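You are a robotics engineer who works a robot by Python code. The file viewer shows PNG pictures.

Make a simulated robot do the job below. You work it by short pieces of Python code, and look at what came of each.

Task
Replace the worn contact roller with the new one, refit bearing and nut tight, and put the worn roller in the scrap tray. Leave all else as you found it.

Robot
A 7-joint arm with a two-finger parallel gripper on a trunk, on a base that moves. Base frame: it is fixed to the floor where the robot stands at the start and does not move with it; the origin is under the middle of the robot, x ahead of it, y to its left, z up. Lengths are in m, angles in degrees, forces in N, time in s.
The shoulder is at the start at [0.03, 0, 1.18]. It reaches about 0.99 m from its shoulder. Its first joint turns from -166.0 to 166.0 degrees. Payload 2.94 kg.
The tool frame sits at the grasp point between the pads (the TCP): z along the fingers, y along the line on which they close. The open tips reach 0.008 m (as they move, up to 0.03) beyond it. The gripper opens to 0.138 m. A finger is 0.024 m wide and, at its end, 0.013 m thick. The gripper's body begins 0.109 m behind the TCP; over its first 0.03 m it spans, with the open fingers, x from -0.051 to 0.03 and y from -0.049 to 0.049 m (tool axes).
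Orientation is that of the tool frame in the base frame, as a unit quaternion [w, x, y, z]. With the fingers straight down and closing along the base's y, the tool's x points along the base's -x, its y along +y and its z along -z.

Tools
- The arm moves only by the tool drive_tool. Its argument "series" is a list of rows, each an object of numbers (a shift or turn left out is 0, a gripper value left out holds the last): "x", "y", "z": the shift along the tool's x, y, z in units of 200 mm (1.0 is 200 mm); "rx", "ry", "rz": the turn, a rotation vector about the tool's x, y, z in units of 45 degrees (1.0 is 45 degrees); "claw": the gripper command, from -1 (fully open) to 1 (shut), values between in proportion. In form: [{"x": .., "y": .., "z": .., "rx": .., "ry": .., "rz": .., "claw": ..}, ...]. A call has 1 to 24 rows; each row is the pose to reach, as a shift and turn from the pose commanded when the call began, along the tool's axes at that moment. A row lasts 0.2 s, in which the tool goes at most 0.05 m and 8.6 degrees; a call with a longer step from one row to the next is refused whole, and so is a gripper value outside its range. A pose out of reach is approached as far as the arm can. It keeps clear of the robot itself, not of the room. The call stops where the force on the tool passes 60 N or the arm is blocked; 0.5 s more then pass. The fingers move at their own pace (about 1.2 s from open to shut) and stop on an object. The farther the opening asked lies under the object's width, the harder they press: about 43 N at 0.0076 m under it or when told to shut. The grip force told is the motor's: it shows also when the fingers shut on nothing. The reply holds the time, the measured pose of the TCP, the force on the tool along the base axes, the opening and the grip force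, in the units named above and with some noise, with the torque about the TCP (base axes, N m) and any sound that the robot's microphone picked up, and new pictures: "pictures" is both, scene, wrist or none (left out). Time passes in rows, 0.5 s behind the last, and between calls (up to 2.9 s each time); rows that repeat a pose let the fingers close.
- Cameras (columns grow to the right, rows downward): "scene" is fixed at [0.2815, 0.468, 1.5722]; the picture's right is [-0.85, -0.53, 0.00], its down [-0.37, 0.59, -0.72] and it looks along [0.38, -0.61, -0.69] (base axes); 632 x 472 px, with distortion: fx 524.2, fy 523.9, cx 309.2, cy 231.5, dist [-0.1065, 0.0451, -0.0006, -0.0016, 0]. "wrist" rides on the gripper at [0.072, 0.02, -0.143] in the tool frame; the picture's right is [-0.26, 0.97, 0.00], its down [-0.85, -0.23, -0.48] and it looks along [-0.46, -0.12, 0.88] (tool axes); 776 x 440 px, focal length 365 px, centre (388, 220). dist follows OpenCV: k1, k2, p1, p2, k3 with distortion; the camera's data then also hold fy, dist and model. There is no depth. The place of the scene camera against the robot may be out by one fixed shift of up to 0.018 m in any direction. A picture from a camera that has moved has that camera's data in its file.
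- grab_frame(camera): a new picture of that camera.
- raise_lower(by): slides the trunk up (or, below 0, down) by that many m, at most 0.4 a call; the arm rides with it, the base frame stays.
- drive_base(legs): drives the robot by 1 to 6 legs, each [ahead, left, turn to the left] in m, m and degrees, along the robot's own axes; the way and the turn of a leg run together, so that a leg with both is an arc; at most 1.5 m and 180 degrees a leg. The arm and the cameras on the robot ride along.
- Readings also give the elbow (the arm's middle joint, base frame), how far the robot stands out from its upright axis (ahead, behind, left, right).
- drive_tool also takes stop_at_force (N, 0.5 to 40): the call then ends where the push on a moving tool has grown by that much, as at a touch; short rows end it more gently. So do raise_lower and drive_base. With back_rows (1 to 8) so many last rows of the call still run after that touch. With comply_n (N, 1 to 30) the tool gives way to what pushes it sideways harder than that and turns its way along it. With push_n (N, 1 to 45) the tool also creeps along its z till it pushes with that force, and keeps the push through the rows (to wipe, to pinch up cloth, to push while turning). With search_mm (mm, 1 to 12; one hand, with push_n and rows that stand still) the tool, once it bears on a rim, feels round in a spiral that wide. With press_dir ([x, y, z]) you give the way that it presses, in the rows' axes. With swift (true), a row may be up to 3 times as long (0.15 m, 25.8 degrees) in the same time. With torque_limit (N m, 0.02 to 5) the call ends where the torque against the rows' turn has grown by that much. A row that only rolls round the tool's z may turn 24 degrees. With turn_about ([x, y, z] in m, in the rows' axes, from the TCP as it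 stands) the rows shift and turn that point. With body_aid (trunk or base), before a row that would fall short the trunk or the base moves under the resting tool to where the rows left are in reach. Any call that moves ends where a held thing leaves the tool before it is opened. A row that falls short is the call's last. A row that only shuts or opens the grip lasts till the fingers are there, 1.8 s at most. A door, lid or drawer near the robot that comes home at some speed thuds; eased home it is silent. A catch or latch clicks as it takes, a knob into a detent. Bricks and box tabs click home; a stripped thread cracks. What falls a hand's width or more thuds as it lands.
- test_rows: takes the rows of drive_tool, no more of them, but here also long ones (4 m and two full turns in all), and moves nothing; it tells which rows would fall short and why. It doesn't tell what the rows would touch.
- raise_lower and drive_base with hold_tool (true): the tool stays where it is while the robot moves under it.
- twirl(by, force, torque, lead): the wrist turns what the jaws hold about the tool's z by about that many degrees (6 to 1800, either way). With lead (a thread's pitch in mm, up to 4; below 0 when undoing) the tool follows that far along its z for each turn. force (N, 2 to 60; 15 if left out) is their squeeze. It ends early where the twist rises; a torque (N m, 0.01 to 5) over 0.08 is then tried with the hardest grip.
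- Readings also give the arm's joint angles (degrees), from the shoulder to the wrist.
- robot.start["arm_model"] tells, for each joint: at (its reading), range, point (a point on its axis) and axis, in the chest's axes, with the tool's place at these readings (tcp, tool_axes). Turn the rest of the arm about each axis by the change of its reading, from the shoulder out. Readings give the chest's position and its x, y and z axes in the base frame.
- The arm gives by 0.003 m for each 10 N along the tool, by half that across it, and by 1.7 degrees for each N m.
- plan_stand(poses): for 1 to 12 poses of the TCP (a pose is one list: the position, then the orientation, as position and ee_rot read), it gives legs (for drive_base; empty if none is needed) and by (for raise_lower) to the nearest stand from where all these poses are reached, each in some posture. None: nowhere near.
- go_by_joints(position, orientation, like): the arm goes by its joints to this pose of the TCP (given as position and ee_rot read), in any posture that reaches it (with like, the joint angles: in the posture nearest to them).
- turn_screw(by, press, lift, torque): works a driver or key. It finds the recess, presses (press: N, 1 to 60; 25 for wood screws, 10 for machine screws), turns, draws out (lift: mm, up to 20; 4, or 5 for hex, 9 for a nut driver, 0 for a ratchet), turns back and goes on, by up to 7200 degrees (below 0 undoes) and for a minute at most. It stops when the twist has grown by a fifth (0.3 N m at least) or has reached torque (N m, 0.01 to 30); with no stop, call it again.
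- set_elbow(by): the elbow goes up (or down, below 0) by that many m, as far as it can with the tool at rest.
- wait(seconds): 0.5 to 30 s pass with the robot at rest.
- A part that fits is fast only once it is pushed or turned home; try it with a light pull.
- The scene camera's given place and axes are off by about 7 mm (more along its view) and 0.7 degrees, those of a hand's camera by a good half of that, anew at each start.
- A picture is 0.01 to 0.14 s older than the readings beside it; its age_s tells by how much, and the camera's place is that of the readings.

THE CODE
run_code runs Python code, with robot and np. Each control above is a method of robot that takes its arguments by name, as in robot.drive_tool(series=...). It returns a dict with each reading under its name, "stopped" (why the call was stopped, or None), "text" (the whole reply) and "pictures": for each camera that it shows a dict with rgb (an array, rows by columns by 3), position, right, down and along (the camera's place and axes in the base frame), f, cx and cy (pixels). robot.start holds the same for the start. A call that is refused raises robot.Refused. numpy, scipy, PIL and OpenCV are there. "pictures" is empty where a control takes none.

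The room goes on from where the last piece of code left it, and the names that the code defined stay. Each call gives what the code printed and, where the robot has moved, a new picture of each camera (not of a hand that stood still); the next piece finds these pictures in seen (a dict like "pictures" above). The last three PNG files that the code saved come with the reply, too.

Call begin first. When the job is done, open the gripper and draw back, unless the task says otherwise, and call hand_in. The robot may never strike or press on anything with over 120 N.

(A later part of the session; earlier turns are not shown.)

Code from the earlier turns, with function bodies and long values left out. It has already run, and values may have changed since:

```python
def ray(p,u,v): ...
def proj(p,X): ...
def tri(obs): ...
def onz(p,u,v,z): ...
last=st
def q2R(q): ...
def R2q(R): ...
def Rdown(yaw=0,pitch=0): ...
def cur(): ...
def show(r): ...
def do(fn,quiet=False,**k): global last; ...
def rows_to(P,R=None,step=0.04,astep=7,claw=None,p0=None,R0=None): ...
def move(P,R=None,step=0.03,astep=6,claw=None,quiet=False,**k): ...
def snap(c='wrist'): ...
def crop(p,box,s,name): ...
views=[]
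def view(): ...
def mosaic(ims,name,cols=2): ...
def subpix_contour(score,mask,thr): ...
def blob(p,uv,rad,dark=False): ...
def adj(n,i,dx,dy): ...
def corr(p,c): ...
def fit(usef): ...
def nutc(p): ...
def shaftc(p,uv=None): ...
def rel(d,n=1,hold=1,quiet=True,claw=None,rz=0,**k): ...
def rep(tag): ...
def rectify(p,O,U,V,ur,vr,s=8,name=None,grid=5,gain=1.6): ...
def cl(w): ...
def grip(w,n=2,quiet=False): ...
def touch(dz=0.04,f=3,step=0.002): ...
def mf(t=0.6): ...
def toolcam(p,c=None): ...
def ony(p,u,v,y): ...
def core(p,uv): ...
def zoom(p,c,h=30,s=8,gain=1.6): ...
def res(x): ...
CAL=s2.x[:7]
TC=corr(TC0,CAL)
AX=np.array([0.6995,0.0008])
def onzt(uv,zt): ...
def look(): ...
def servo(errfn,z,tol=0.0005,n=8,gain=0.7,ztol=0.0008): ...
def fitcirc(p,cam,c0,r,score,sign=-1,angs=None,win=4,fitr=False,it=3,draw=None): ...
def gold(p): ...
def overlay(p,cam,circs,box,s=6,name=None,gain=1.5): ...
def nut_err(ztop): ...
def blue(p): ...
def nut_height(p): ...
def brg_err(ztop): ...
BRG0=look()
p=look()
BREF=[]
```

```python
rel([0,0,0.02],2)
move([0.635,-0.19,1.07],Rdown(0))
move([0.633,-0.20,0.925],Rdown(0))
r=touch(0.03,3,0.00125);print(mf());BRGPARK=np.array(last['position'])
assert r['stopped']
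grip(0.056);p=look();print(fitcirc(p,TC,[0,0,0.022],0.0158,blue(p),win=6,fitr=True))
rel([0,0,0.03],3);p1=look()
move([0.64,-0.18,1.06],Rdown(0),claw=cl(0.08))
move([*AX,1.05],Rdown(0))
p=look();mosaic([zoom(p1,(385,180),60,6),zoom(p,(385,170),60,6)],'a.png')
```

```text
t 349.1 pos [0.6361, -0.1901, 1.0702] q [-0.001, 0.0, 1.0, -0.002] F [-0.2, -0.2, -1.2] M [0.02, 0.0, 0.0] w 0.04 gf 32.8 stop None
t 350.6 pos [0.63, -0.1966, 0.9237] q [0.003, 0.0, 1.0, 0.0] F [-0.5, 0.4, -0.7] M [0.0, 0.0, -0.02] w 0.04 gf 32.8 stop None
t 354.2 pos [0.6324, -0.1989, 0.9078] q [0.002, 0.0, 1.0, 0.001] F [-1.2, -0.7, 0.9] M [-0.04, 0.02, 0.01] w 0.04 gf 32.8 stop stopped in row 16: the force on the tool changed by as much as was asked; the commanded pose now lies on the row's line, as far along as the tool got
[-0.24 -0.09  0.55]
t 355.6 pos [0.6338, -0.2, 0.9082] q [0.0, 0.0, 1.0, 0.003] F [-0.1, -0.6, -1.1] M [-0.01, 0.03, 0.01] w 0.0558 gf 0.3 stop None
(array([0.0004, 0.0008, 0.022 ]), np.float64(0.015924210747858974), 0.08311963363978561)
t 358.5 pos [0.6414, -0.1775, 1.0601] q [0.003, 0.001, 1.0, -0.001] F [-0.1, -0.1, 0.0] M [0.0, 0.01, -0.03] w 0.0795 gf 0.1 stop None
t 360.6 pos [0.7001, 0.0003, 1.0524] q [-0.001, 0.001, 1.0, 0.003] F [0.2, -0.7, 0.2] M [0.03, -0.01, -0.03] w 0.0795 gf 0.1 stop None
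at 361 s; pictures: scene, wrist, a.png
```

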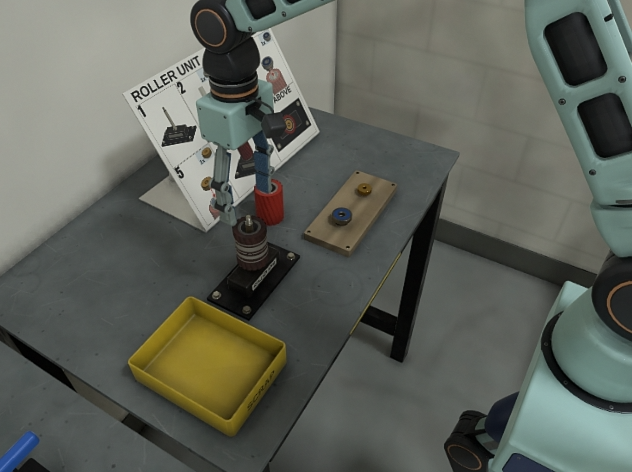

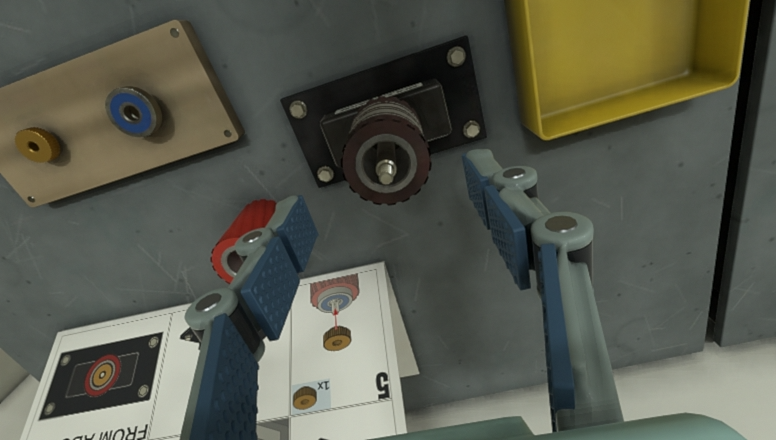

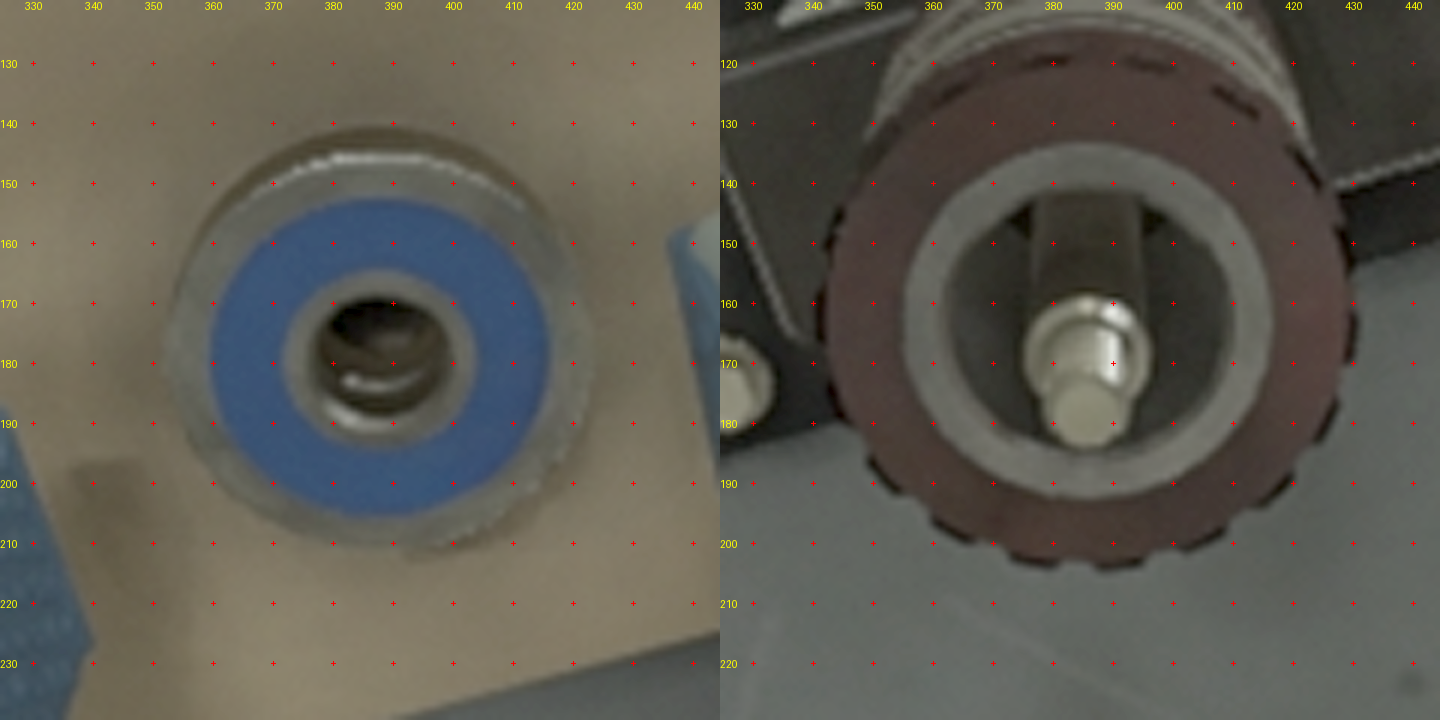

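```python
def red(p):
    a=p['rgb'].astype(float);return (a[...,0]-(a[...,1]+a[...,2])/2)/(a.sum(2)+30)*100
print(fitcirc(p,TC,[0,0,last['position'][2]-0.9785],0.019,red(p),sign=1,win=7,fitr=True))
def rol_err(ztop):
    p=look();zt=last['position'][2]-ztop
    e,r,q=fitcirc(p,TC,[0,0,zt],0.019,red(p),sign=1,win=8,fitr=True)
    return cur()[1].apply([e[0],e[1],0]),p
r=rel([0,0,0.981-last['position'][2]],14,hold=0,stop_at_force=4,quiet=False)
p=servo(lambda:rol_err(0.9785),0.980,tol=0.0006,ztol=0.002,gain=0.5,n=14)
grip(0.062,quiet=True);grip(0.048);print(mf());ROL0=look();print(rol_err(0.9785)[0]);ZG_OLD=last['position'][2]
r=rel([0,0,0.015],10,hold=0,stop_at_force=12,quiet=False);print(mf())
p=look();mosaic([zoom(ROL0,(385,195),90,4),zoom(p,(385,195),90,4)],'a.png')
crop(snap('scene'),(210,190,300,310),8,'b.png')
```

```text
(array([ 0.0002, -0.0001,  0.0739]), np.float64(0.019241479027628496), 0.10373517273159899)
t 363.9 pos [0.6985, -0.0024, 0.9808] q [-0.001, 0.001, 1.0, 0.003] F [0.2, 0.2, 0.3] M [0.01, 0.01, 0.01] w 0.0795 gf 0.1 stop None
err [ 1.41  1.7  -0.8 ] [0.6985, -0.0024, 0.9808]
err [0.29 1.26 0.  ] [0.6992, -0.0007, 0.98]
err [-0.44  0.81 -0.2 ] [0.6997, -0.0012, 0.9802]
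err [-0.18 -0.18  0.4 ] [0.7001, 0.0004, 0.9796]
t 367.2 pos [0.7002, 0.0003, 0.9797] q [0.0, 0.001, 1.0, 0.003] F [0.1, 0.0, -0.2] M [0.03, -0.01, 0.02] w 0.055 gf 30.6 stop None
[ 0.34 -0.74  0.53]
[-0.0002  0.0005  0.    ]
t 370.2 pos [0.6988, 0.002, 0.9938] q [-0.001, 0.001, 1.0, 0.003] F [-0.1, 0.1, -1.4] M [0.01, 0.02, -0.03] w 0.055 gf 30.4 stop None
[-0.18 -0.5  -2.25]
at 371 s; pictures: scene, wrist, a.png, b.png
```

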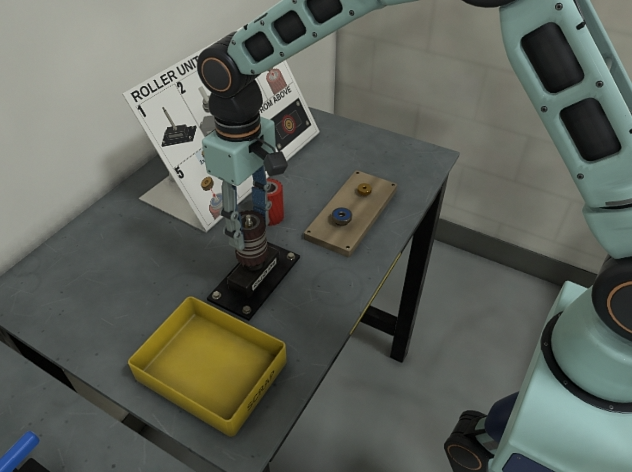

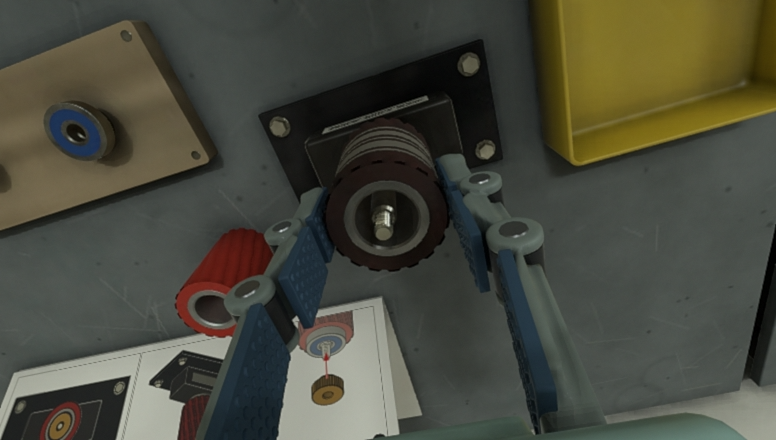

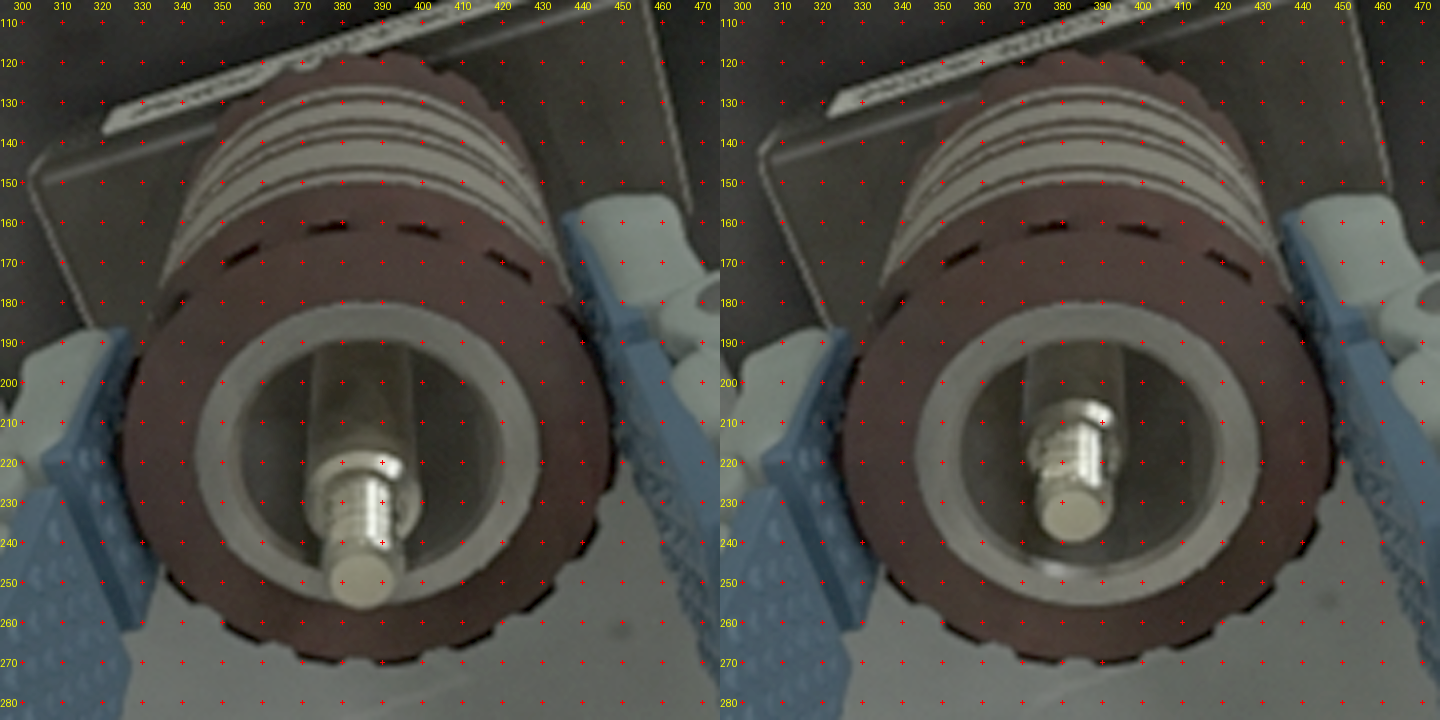

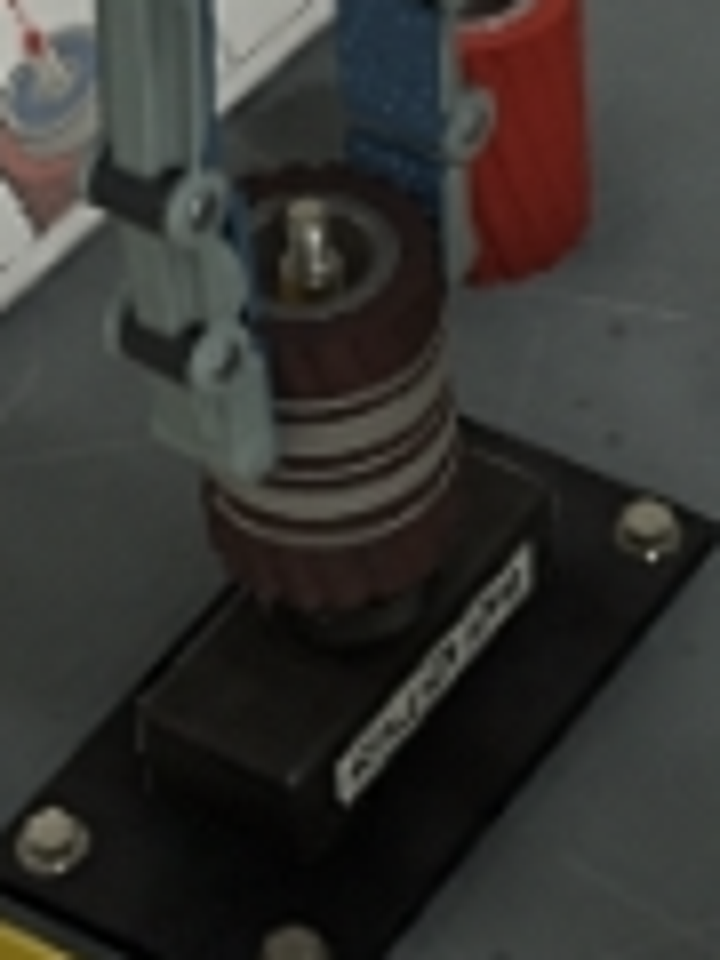

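```python
r=rel([0.0004,-0.001,0.05],12,hold=0,stop_at_force=8,quiet=False)
if not r['stopped']: r=rel([0,0,0.06],14,hold=0,stop_at_force=8,quiet=False)
print(mf())
# tray rim corners from two wrist views
A=corr(views[0],CAL);B=corr(views[3],CAL);C=corr(views[2],CAL)
print(tri([(corr(views[1],CAL),532,139),(B,318,233),(C,444,228)]))
for uv in [(318,233),(489,267),(450,361),(297,337)]: print(onz(B,*uv,0.90))
crop(snap('scene'),(190,130,310,330),6,'b.png')
```

```text
t 373.7 pos [0.7007, 0.0003, 1.0414] q [-0.001, 0.001, 1.0, 0.003] F [-0.1, -0.3, -1.8] M [0.01, -0.01, 0.0] w 0.055 gf 30.6 stop None
t 376.8 pos [0.6991, -0.0006, 1.1048] q [0.0, 0.001, 1.0, 0.003] F [-0.2, 0.2, -2.1] M [0.03, 0.02, 0.0] w 0.055 gf 30.2 stop None
[ 0.13 -0.04 -2.48]
(array([0.7356, 0.1204, 0.892 ]), [0.0047, 0.0026, 0.0066])
[0.7346 0.1183 0.9   ]
[0.557  0.1133 0.9   ]
[0.5495 0.2554 0.9   ]
[0.7347 0.2631 0.9   ]
at 377 s; pictures: scene, wrist, b.png
```

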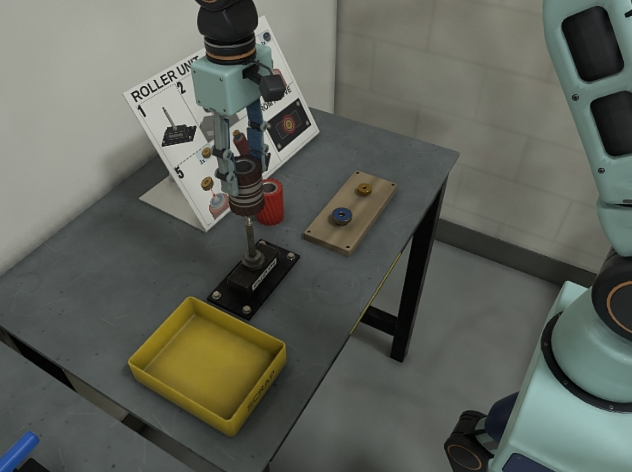

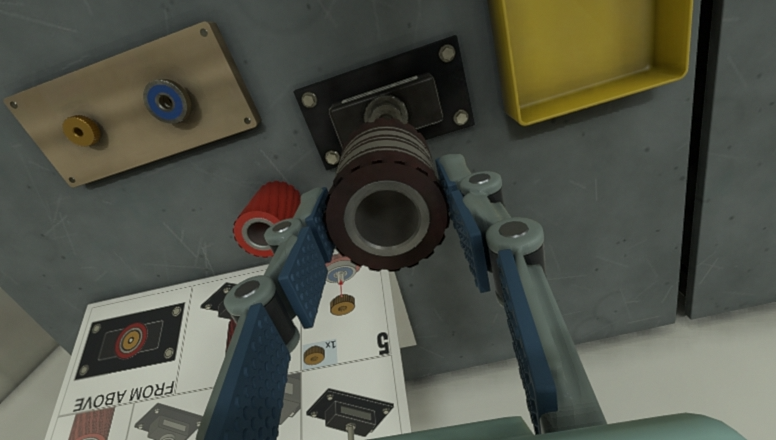

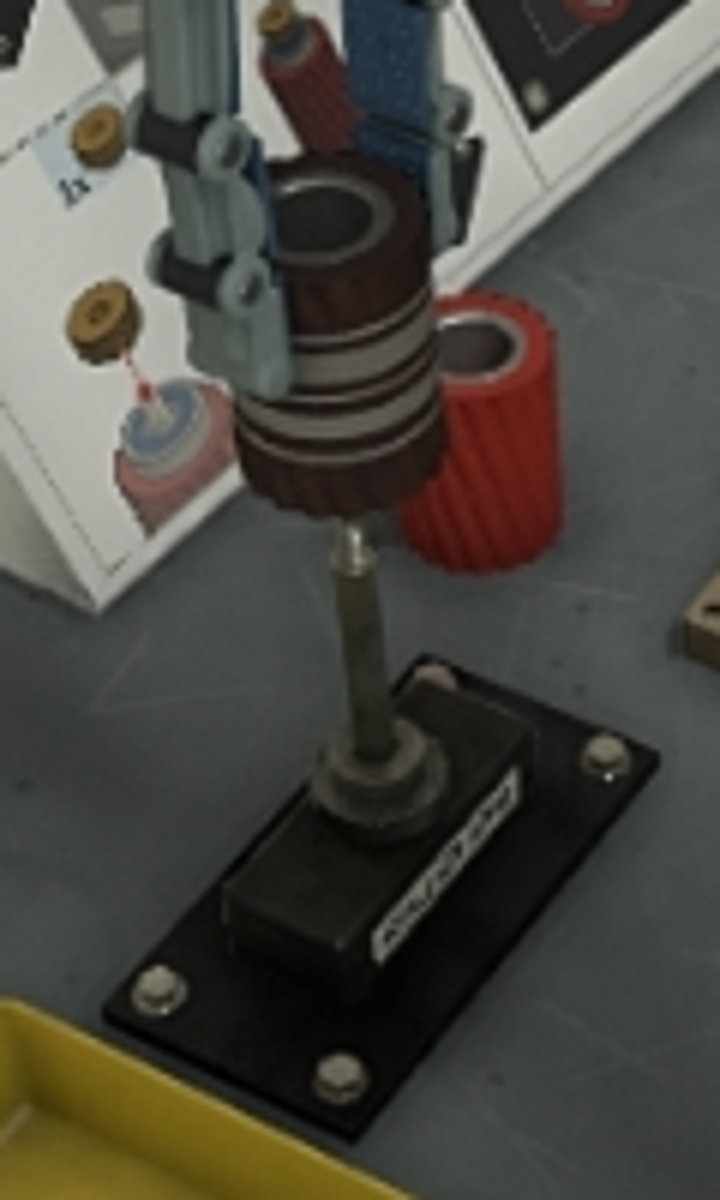

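```python
rel([0,0,0.012],1)
move([0.644,0.188,1.11],Rdown(0))
move([0.644,0.188,0.96],Rdown(0))
r=touch(0.04,4,0.0017);print(mf())
assert r['stopped']
ZTRAY=last['position'][2]
grip(0.075);p=look()
rel([0,0,0.07],5)
```

```text
t 380.1 pos [0.644, 0.1843, 1.1106] q [-0.001, 0.001, 1.0, 0.001] F [0.0, 0.5, -1.6] M [0.01, -0.01, 0.02] w 0.055 gf 29.8 stop None
t 381.8 pos [0.6471, 0.1895, 0.9604] q [0.0, 0.0, 1.0, -0.003] F [0.2, -0.4, -1.9] M [0.0, 0.02, 0.01] w 0.055 gf 30.6 stop None
t 386.0 pos [0.6458, 0.1899, 0.9325] q [0.0, 0.0, 1.0, -0.003] F [-0.5, -0.6, -1.4] M [0.07, 0.09, -0.01] w 0.055 gf 30.2 stop stopped in row 19: the force on the tool changed by as much as was asked; the commanded pose now lies on the row's line, as far along as the tool got
[ 0.16 -0.15 -2.11]
t 387.4 pos [0.646, 0.1899, 0.9327] q [0.0, 0.0, 1.0, -0.003] F [0.2, -0.6, 0.2] M [0.02, 0.01, -0.02] w 0.0747 gf 0.3 stop None
at 389 s; pictures: scene, wrist
```

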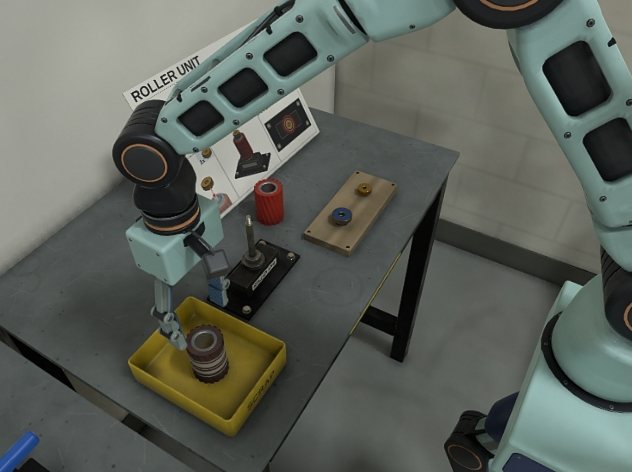

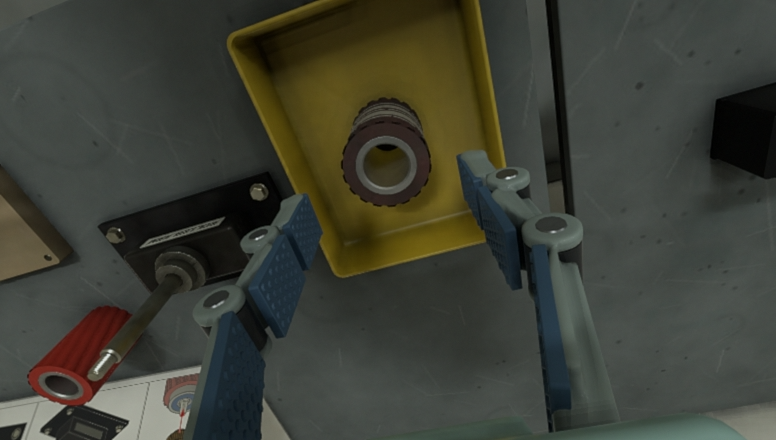

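```python
move([0.65,0.17,1.08],Rdown(0))
move([*AX,1.06],Rdown(0));LB=look()
move([0.765,-0.15,1.06],Rdown(0),claw=cl(0.085))
move([0.771,-0.152,0.99],Rdown(0))
p=look();print(fitcirc(p,TC,[0,0,last['position'][2]-0.928],0.019,red(p),sign=1,win=12,fitr=True))
mosaic([zoom(LB,(385,140),60,6),zoom(p,(385,170),60,6)],'a.png')
```

```text
t 390.1 pos [0.6497, 0.1677, 1.0791] q [0.0, -0.001, 1.0, 0.002] F [-0.7, -0.2, -0.5] M [0.0, 0.02, 0.0] w 0.0747 gf 0.0 stop None
t 391.9 pos [0.7, 0.0013, 1.061] q [0.002, 0.001, 1.0, -0.001] F [-0.5, 0.3, 0.4] M [-0.02, -0.02, 0.02] w 0.0747 gf 0.0 stop None
t 393.7 pos [0.7646, -0.1474, 1.0587] q [-0.001, 0.0, 1.0, 0.0] F [0.8, 0.1, -0.4] M [0.02, 0.03, 0.02] w 0.0847 gf 0.1 stop None
t 394.8 pos [0.7734, -0.1526, 0.9899] q [-0.001, 0.0, 1.0, 0.0] F [0.1, 0.4, -0.2] M [0.01, 0.0, 0.02] w 0.0847 gf 0.1 stop None
(array([0.001 , 0.0012, 0.0619]), np.float64(0.018863141202297932), 0.008717899882411133)
at 395 s; pictures: scene, wrist, a.png
```

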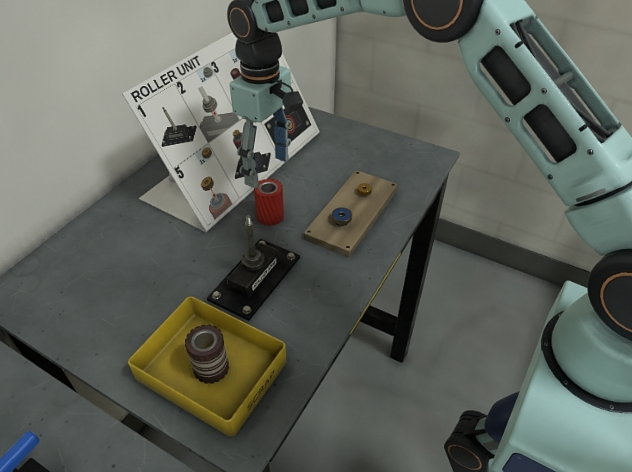

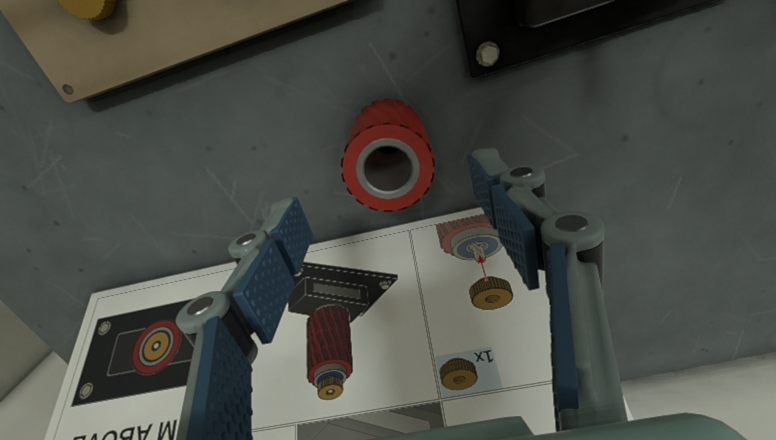

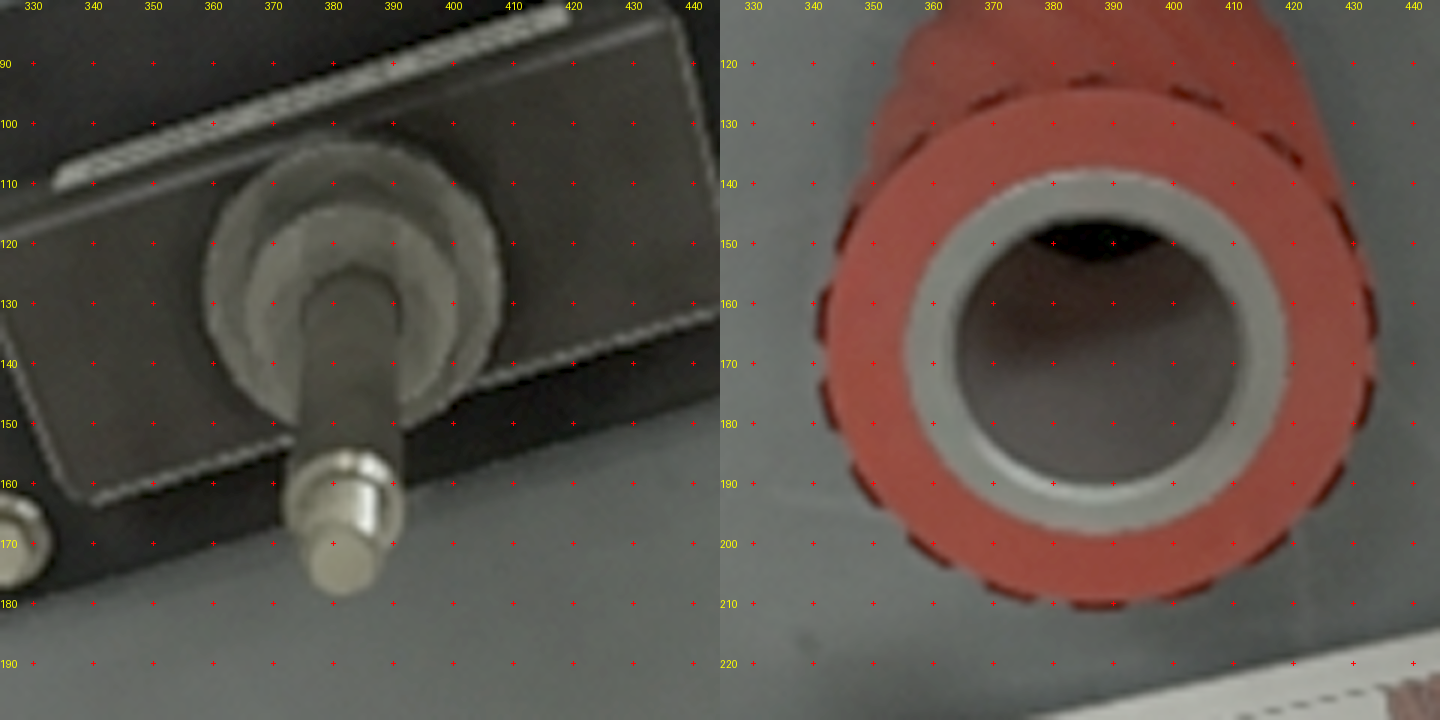

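```python
e,_=rol_err(0.9285)
r=rel([e[0],e[1],0.931-last['position'][2]],14,hold=0,stop_at_force=4,quiet=False)
p=servo(lambda:rol_err(0.9285),0.930,tol=0.0006,ztol=0.0015,gain=0.5,n=14)
grip(0.063,quiet=True);grip(0.048);print(mf());NEW0=look();print(rol_err(0.9285)[0]);ZG_NEW=last['position'][2]
r=rel([0,0,0.02],6,quiet=False);print(mf())
p=look();mosaic([zoom(NEW0,(385,195),90,4),zoom(p,(385,195),90,4)],'a.png')
print(fitcirc(p,TC,[0,0,0.0015],0.019,red(p),sign=1,win=6,fitr=True),fitcirc(ROL0,TC,[0,0,0.0015],0.019,red(ROL0),sign=1,win=6,fitr=True))
```

```text
t 398.0 pos [0.7716, -0.1522, 0.9339] q [0.0, 0.0, 1.0, 0.0] F [0.1, 1.0, -0.1] M [-0.02, 0.03, 0.04] w 0.0847 gf 0.1 stop None
err [ 0.35  1.43 -3.9 ] [0.7716, -0.1522, 0.9339]
err [-0.33  0.62  0.3 ] [0.7713, -0.1517, 0.9297]
err [-0.31  0.6   0.1 ] [0.7713, -0.1517, 0.9299]
err [ 0.77 -0.46 -1.1 ] [0.7716, -0.1508, 0.9311]
err [ 0.74 -0.43 -1.1 ] [0.7717, -0.1508, 0.9311]
err [-0.14  0.58  0.8 ] [0.7708, -0.1509, 0.9292]
t 402.4 pos [0.7707, -0.151, 0.9294] q [-0.001, -0.001, 1.0, 0.0] F [0.4, -0.1, 0.5] M [0.0, 0.0, -0.01] w 0.0553 gf 37.3 stop None
[ 0.28 -0.11 -0.18]
[-0.      0.0007  0.    ]
t 404.5 pos [0.7731, -0.1506, 0.95] q [0.0, 0.0, 1.0, 0.0] F [-0.1, -0.5, -2.4] M [0.01, 0.0, -0.02] w 0.0553 gf 36.8 stop None
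[ 0.36  0.51 -2.48]
(array([-0.0003,  0.0006,  0.0015]), np.float64(0.018777499534530655), 0.08455431573900504) (array([0.    , 0.0005, 0.0015]), np.float64(0.019167331121755084), 0.08796634112584992)
at 405 s; pictures: scene, wrist, a.png
```

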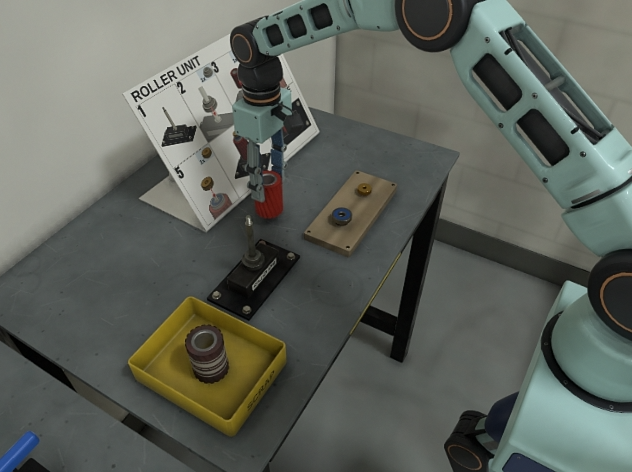

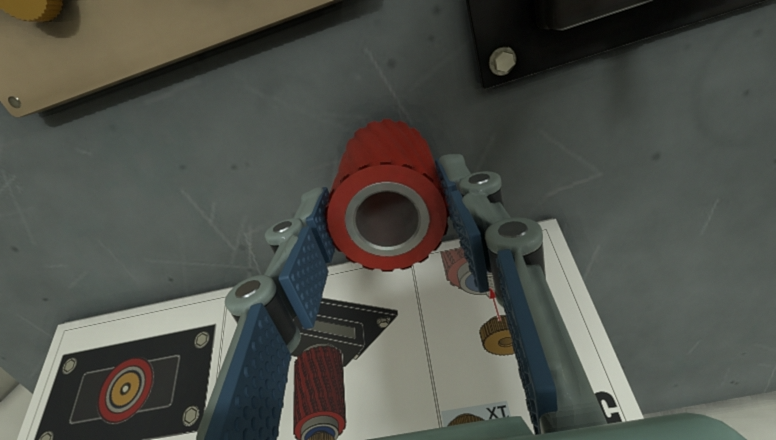

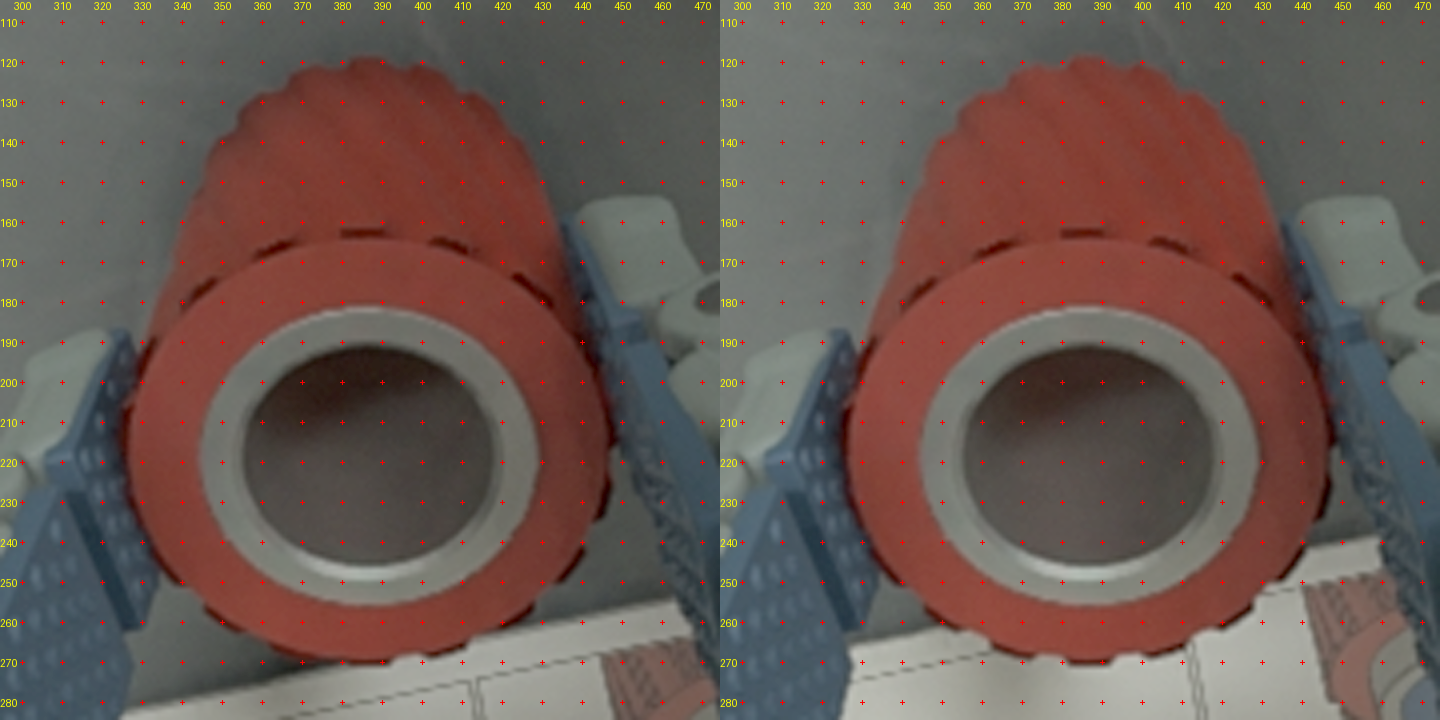

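```python
move([0.765,-0.15,1.115],Rdown(0))
move([0.6997,0.0003,1.115],Rdown(0))
move([0.6997,0.0003,1.10],Rdown(0))
crop(snap('scene'),(190,130,310,330),5,'b.png')
r=rel([0.6997-last['position'][0],0.0003-last['position'][1],-0.05],14,hold=0,stop_at_force=4,quiet=False)
if not r['stopped']:
    r=rel([0,0,0.997-last['position'][2]],14,hold=0,stop_at_force=4,quiet=False)
p=look();mosaic([zoom(ROL0,(385,215),60,6),zoom(p,(385,215),60,6)],'a.png')
```

```text
t 406.9 pos [0.7603, -0.1507, 1.1156] q [0.0, 0.0, 1.0, 0.0] F [0.5, 0.0, -2.3] M [0.0, 0.0, 0.01] w 0.0553 gf 37.1 stop None
t 408.6 pos [0.7039, 0.0009, 1.1148] q [0.0, 0.0, 1.0, 0.0] F [-0.8, -0.6, -3.2] M [0.01, 0.04, 0.0] w 0.0553 gf 37.4 stop None
t 409.2 pos [0.6982, -0.0, 1.0995] q [0.001, 0.0, 1.0, 0.0] F [-0.2, 0.4, -2.6] M [-0.02, 0.01, 0.04] w 0.0553 gf 37.3 stop None
t 412.4 pos [0.7002, -0.0001, 1.0492] q [0.0, 0.0, 1.0, 0.0] F [0.7, -0.3, -2.2] M [-0.02, 0.01, -0.04] w 0.0553 gf 36.6 stop None
t 415.5 pos [0.6997, 0.0001, 0.9974] q [0.001, -0.001, 1.0, 0.0] F [0.3, 0.3, -3.0] M [0.02, -0.01, 0.02] w 0.0553 gf 37.0 stop None
at 416 s; pictures: scene, wrist, b.png, a.png
```

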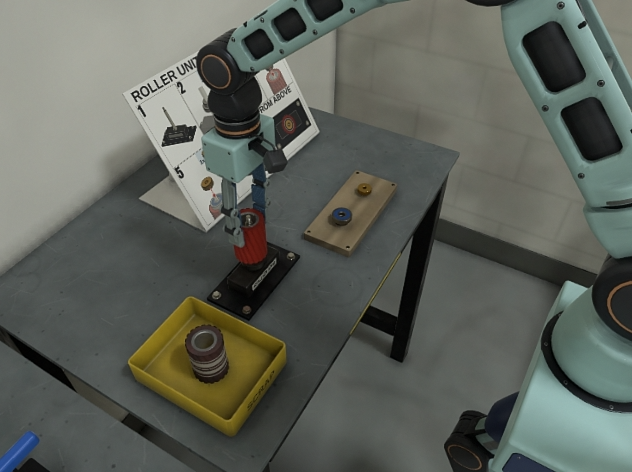

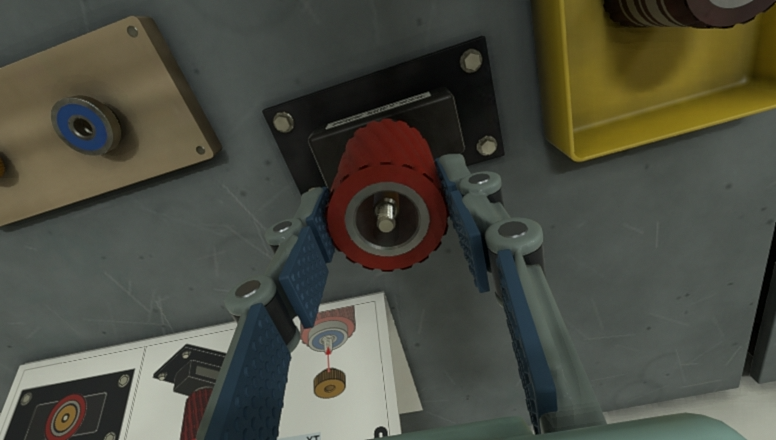

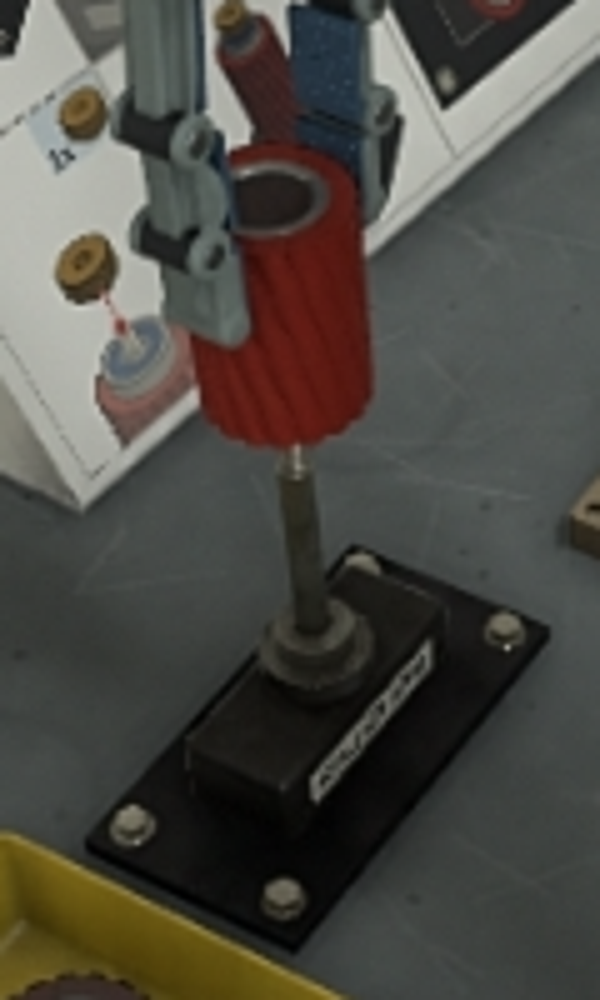

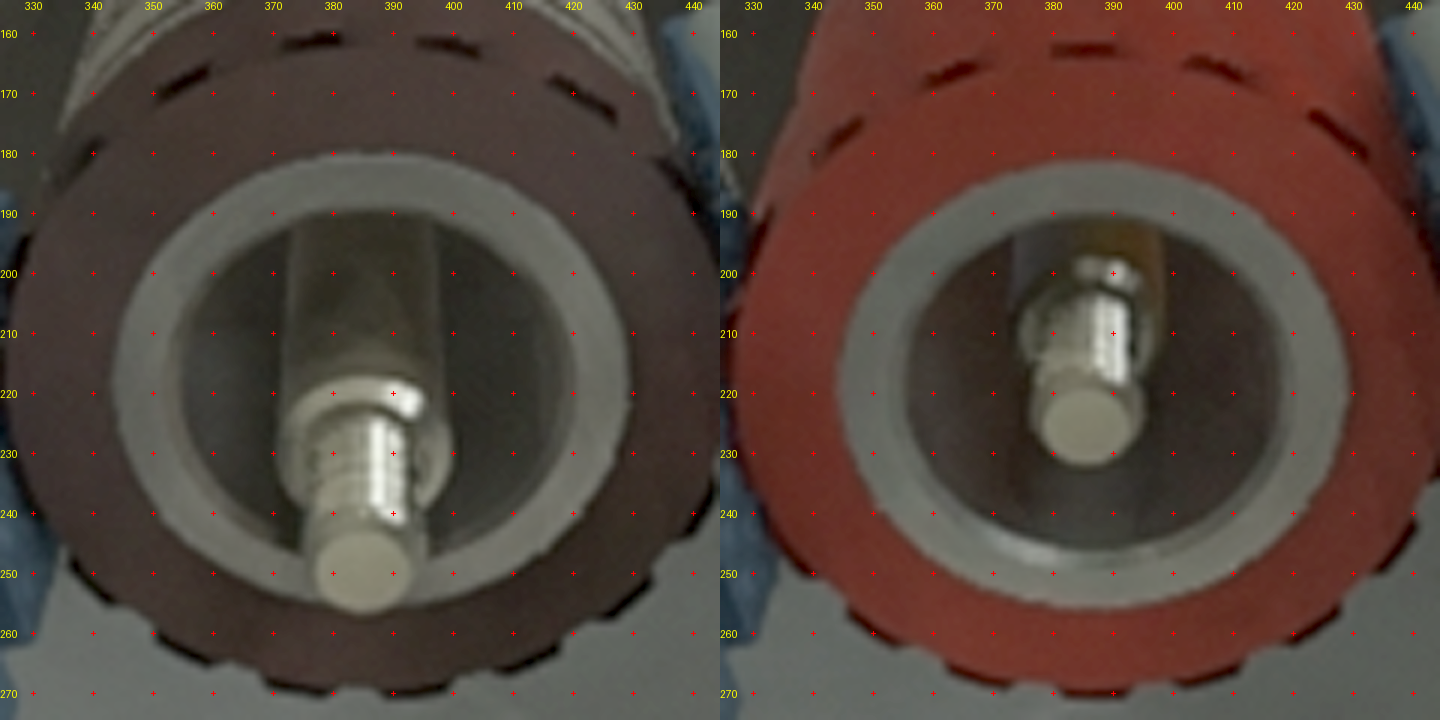

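```python
print(onzt((385.3,249.7),0.9797-1.0023),onzt((385.7,225.7),0.9974-1.0023))
r=touch(0.023,5,0.001);print(r['text'].split('\n')[-1]);print(mf())
p=look();mosaic([zoom(ROL0,(385,215),60,6),zoom(p,(385,215),60,6)],'a.png')
```

```text
[ 0.0003  0.0002 -0.0226] [ 0.0008  0.0004 -0.0049]
t 417.7 pos [0.6996, 0.0007, 0.9919] q [0.0, 0.0, 1.0, 0.0] F [-0.1, -0.4, -2.4] M [0.02, 0.01, 0.04] w 0.0553 gf 37.1 stop stopped in row 9: the force on the tool changed by as much as was asked; the commanded pose now lies on the row's line, as far along as the tool got
stopped in row 9: the force on the tool changed by as much as was asked; the commanded pose now lies on the row's line, as far along as the tool got
[-0.27 -0.03 -1.95]
at 418 s; pictures: scene, wrist, a.png
```

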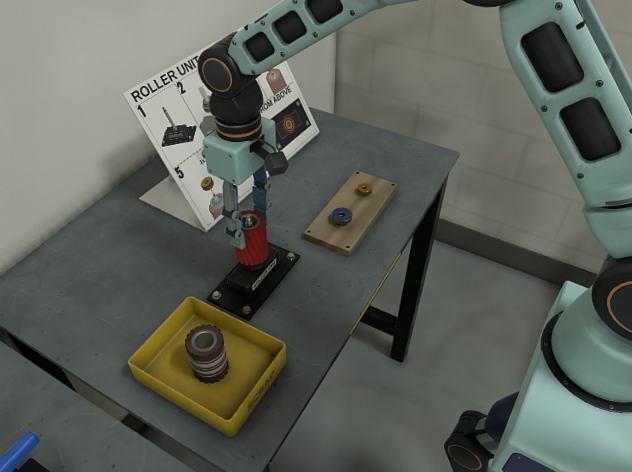

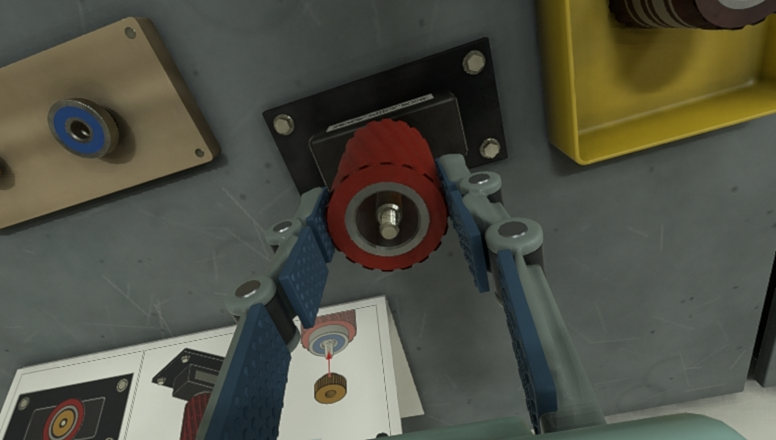

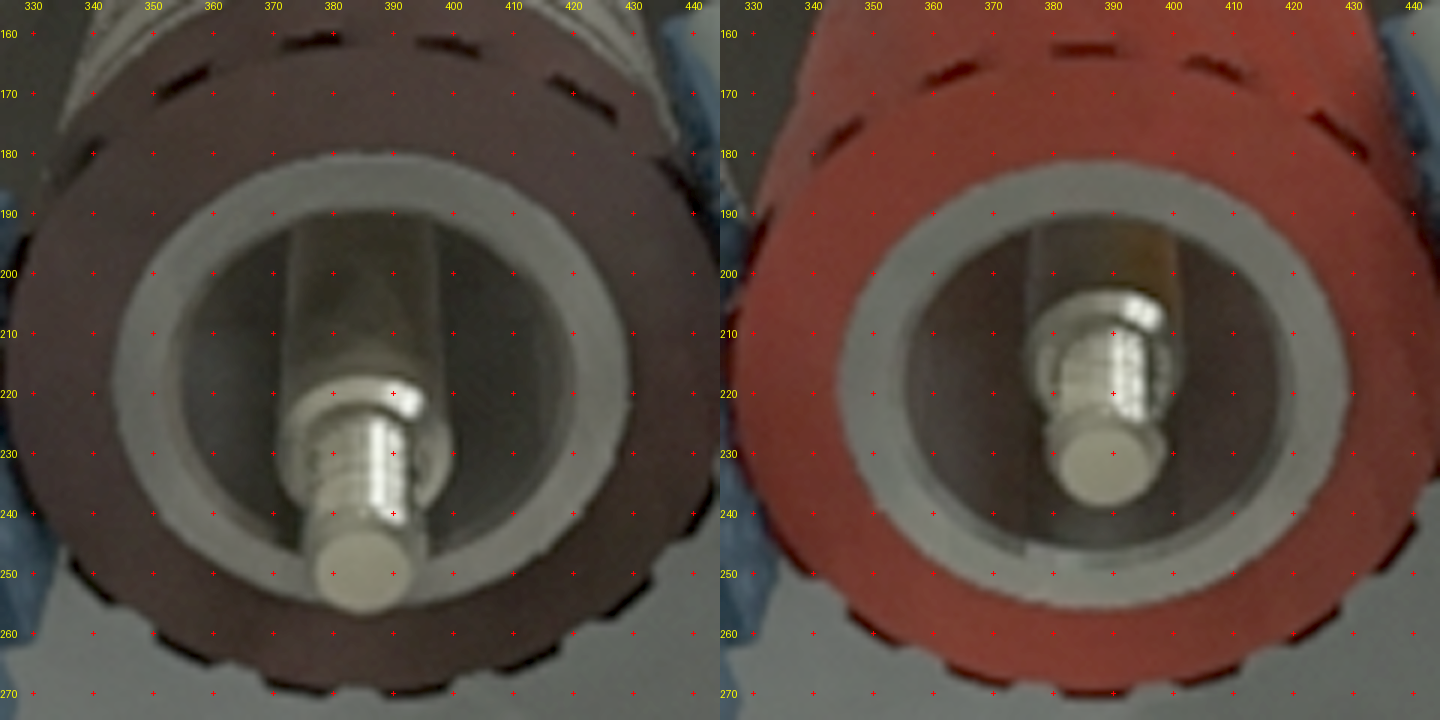

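```python
e=onzt((388.5,232.4),0.9919-1.0023);print(e)
rel([-0.0008,0.001,0.0005],quiet=False)
r=do('drive_tool',series=[{}]*12,push_n=8,search_mm=3)
print(r['text']);print(mf())
p=look();mosaic([zoom(ROL0,(385,215),60,6),zoom(p,(385,215),60,6)],'a.png')
```

```text
[ 0.0004  0.0015 -0.0104]
t 419.0 pos [0.6999, 0.0007, 0.9923] q [0.001, 0.0, 1.0, 0.0] F [0.1, -0.1, -0.6] M [0.04, 0.04, 0.02] w 0.0553 gf 36.7 stop None
t 436.8 pos [0.6999, 0.0011, 0.9814] q [-0.004, 0.007, 1.0, -0.003] F [-4.1, -1.6, 6.1] M [-0.12, 0.24, 0.03] w 0.0553 gf 37.4 stop None
time_s: 436.8
position: [0.6999, 0.0011, 0.9814]
ee_rot: [-0.004, 0.007, 1.0, -0.003]
wrist_force: [-4.1, -1.6, 6.1]
mean force: [-0.92, -0.65, 5.58]
moment: [-0.12, 0.24, 0.03]
grip_width: 0.0553
finger_force: 37.4
joint angles: [4.7, 37.6, 7.2, 90.7, -6.1, 52.5, 5.4]
elbow: [0.4043, -0.0161, 1.4416]
joints allow a turn about the tool's z of: [210.0, -210.0]
the tool went since the first touch: [0.001, 0.0008, 0.0001]
trunk travel left (down, up): [-0.398, 0.056]
robot x, y, heading: [0.13, -0.0004, -0.4]
stands out: [0.622, 0.283, 0.283, 0.283]
chest position: [0.1292, -0.0003, 1.1771]
chest axes: [[1.0, -0.0023, 0.0011], [0.0023, 1.0, 0.0001], [-0.0011, -0.0001, 1.0]]
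[-4.31 -2.03  6.11]
at 437 s; pictures: scene, wrist, a.png
```

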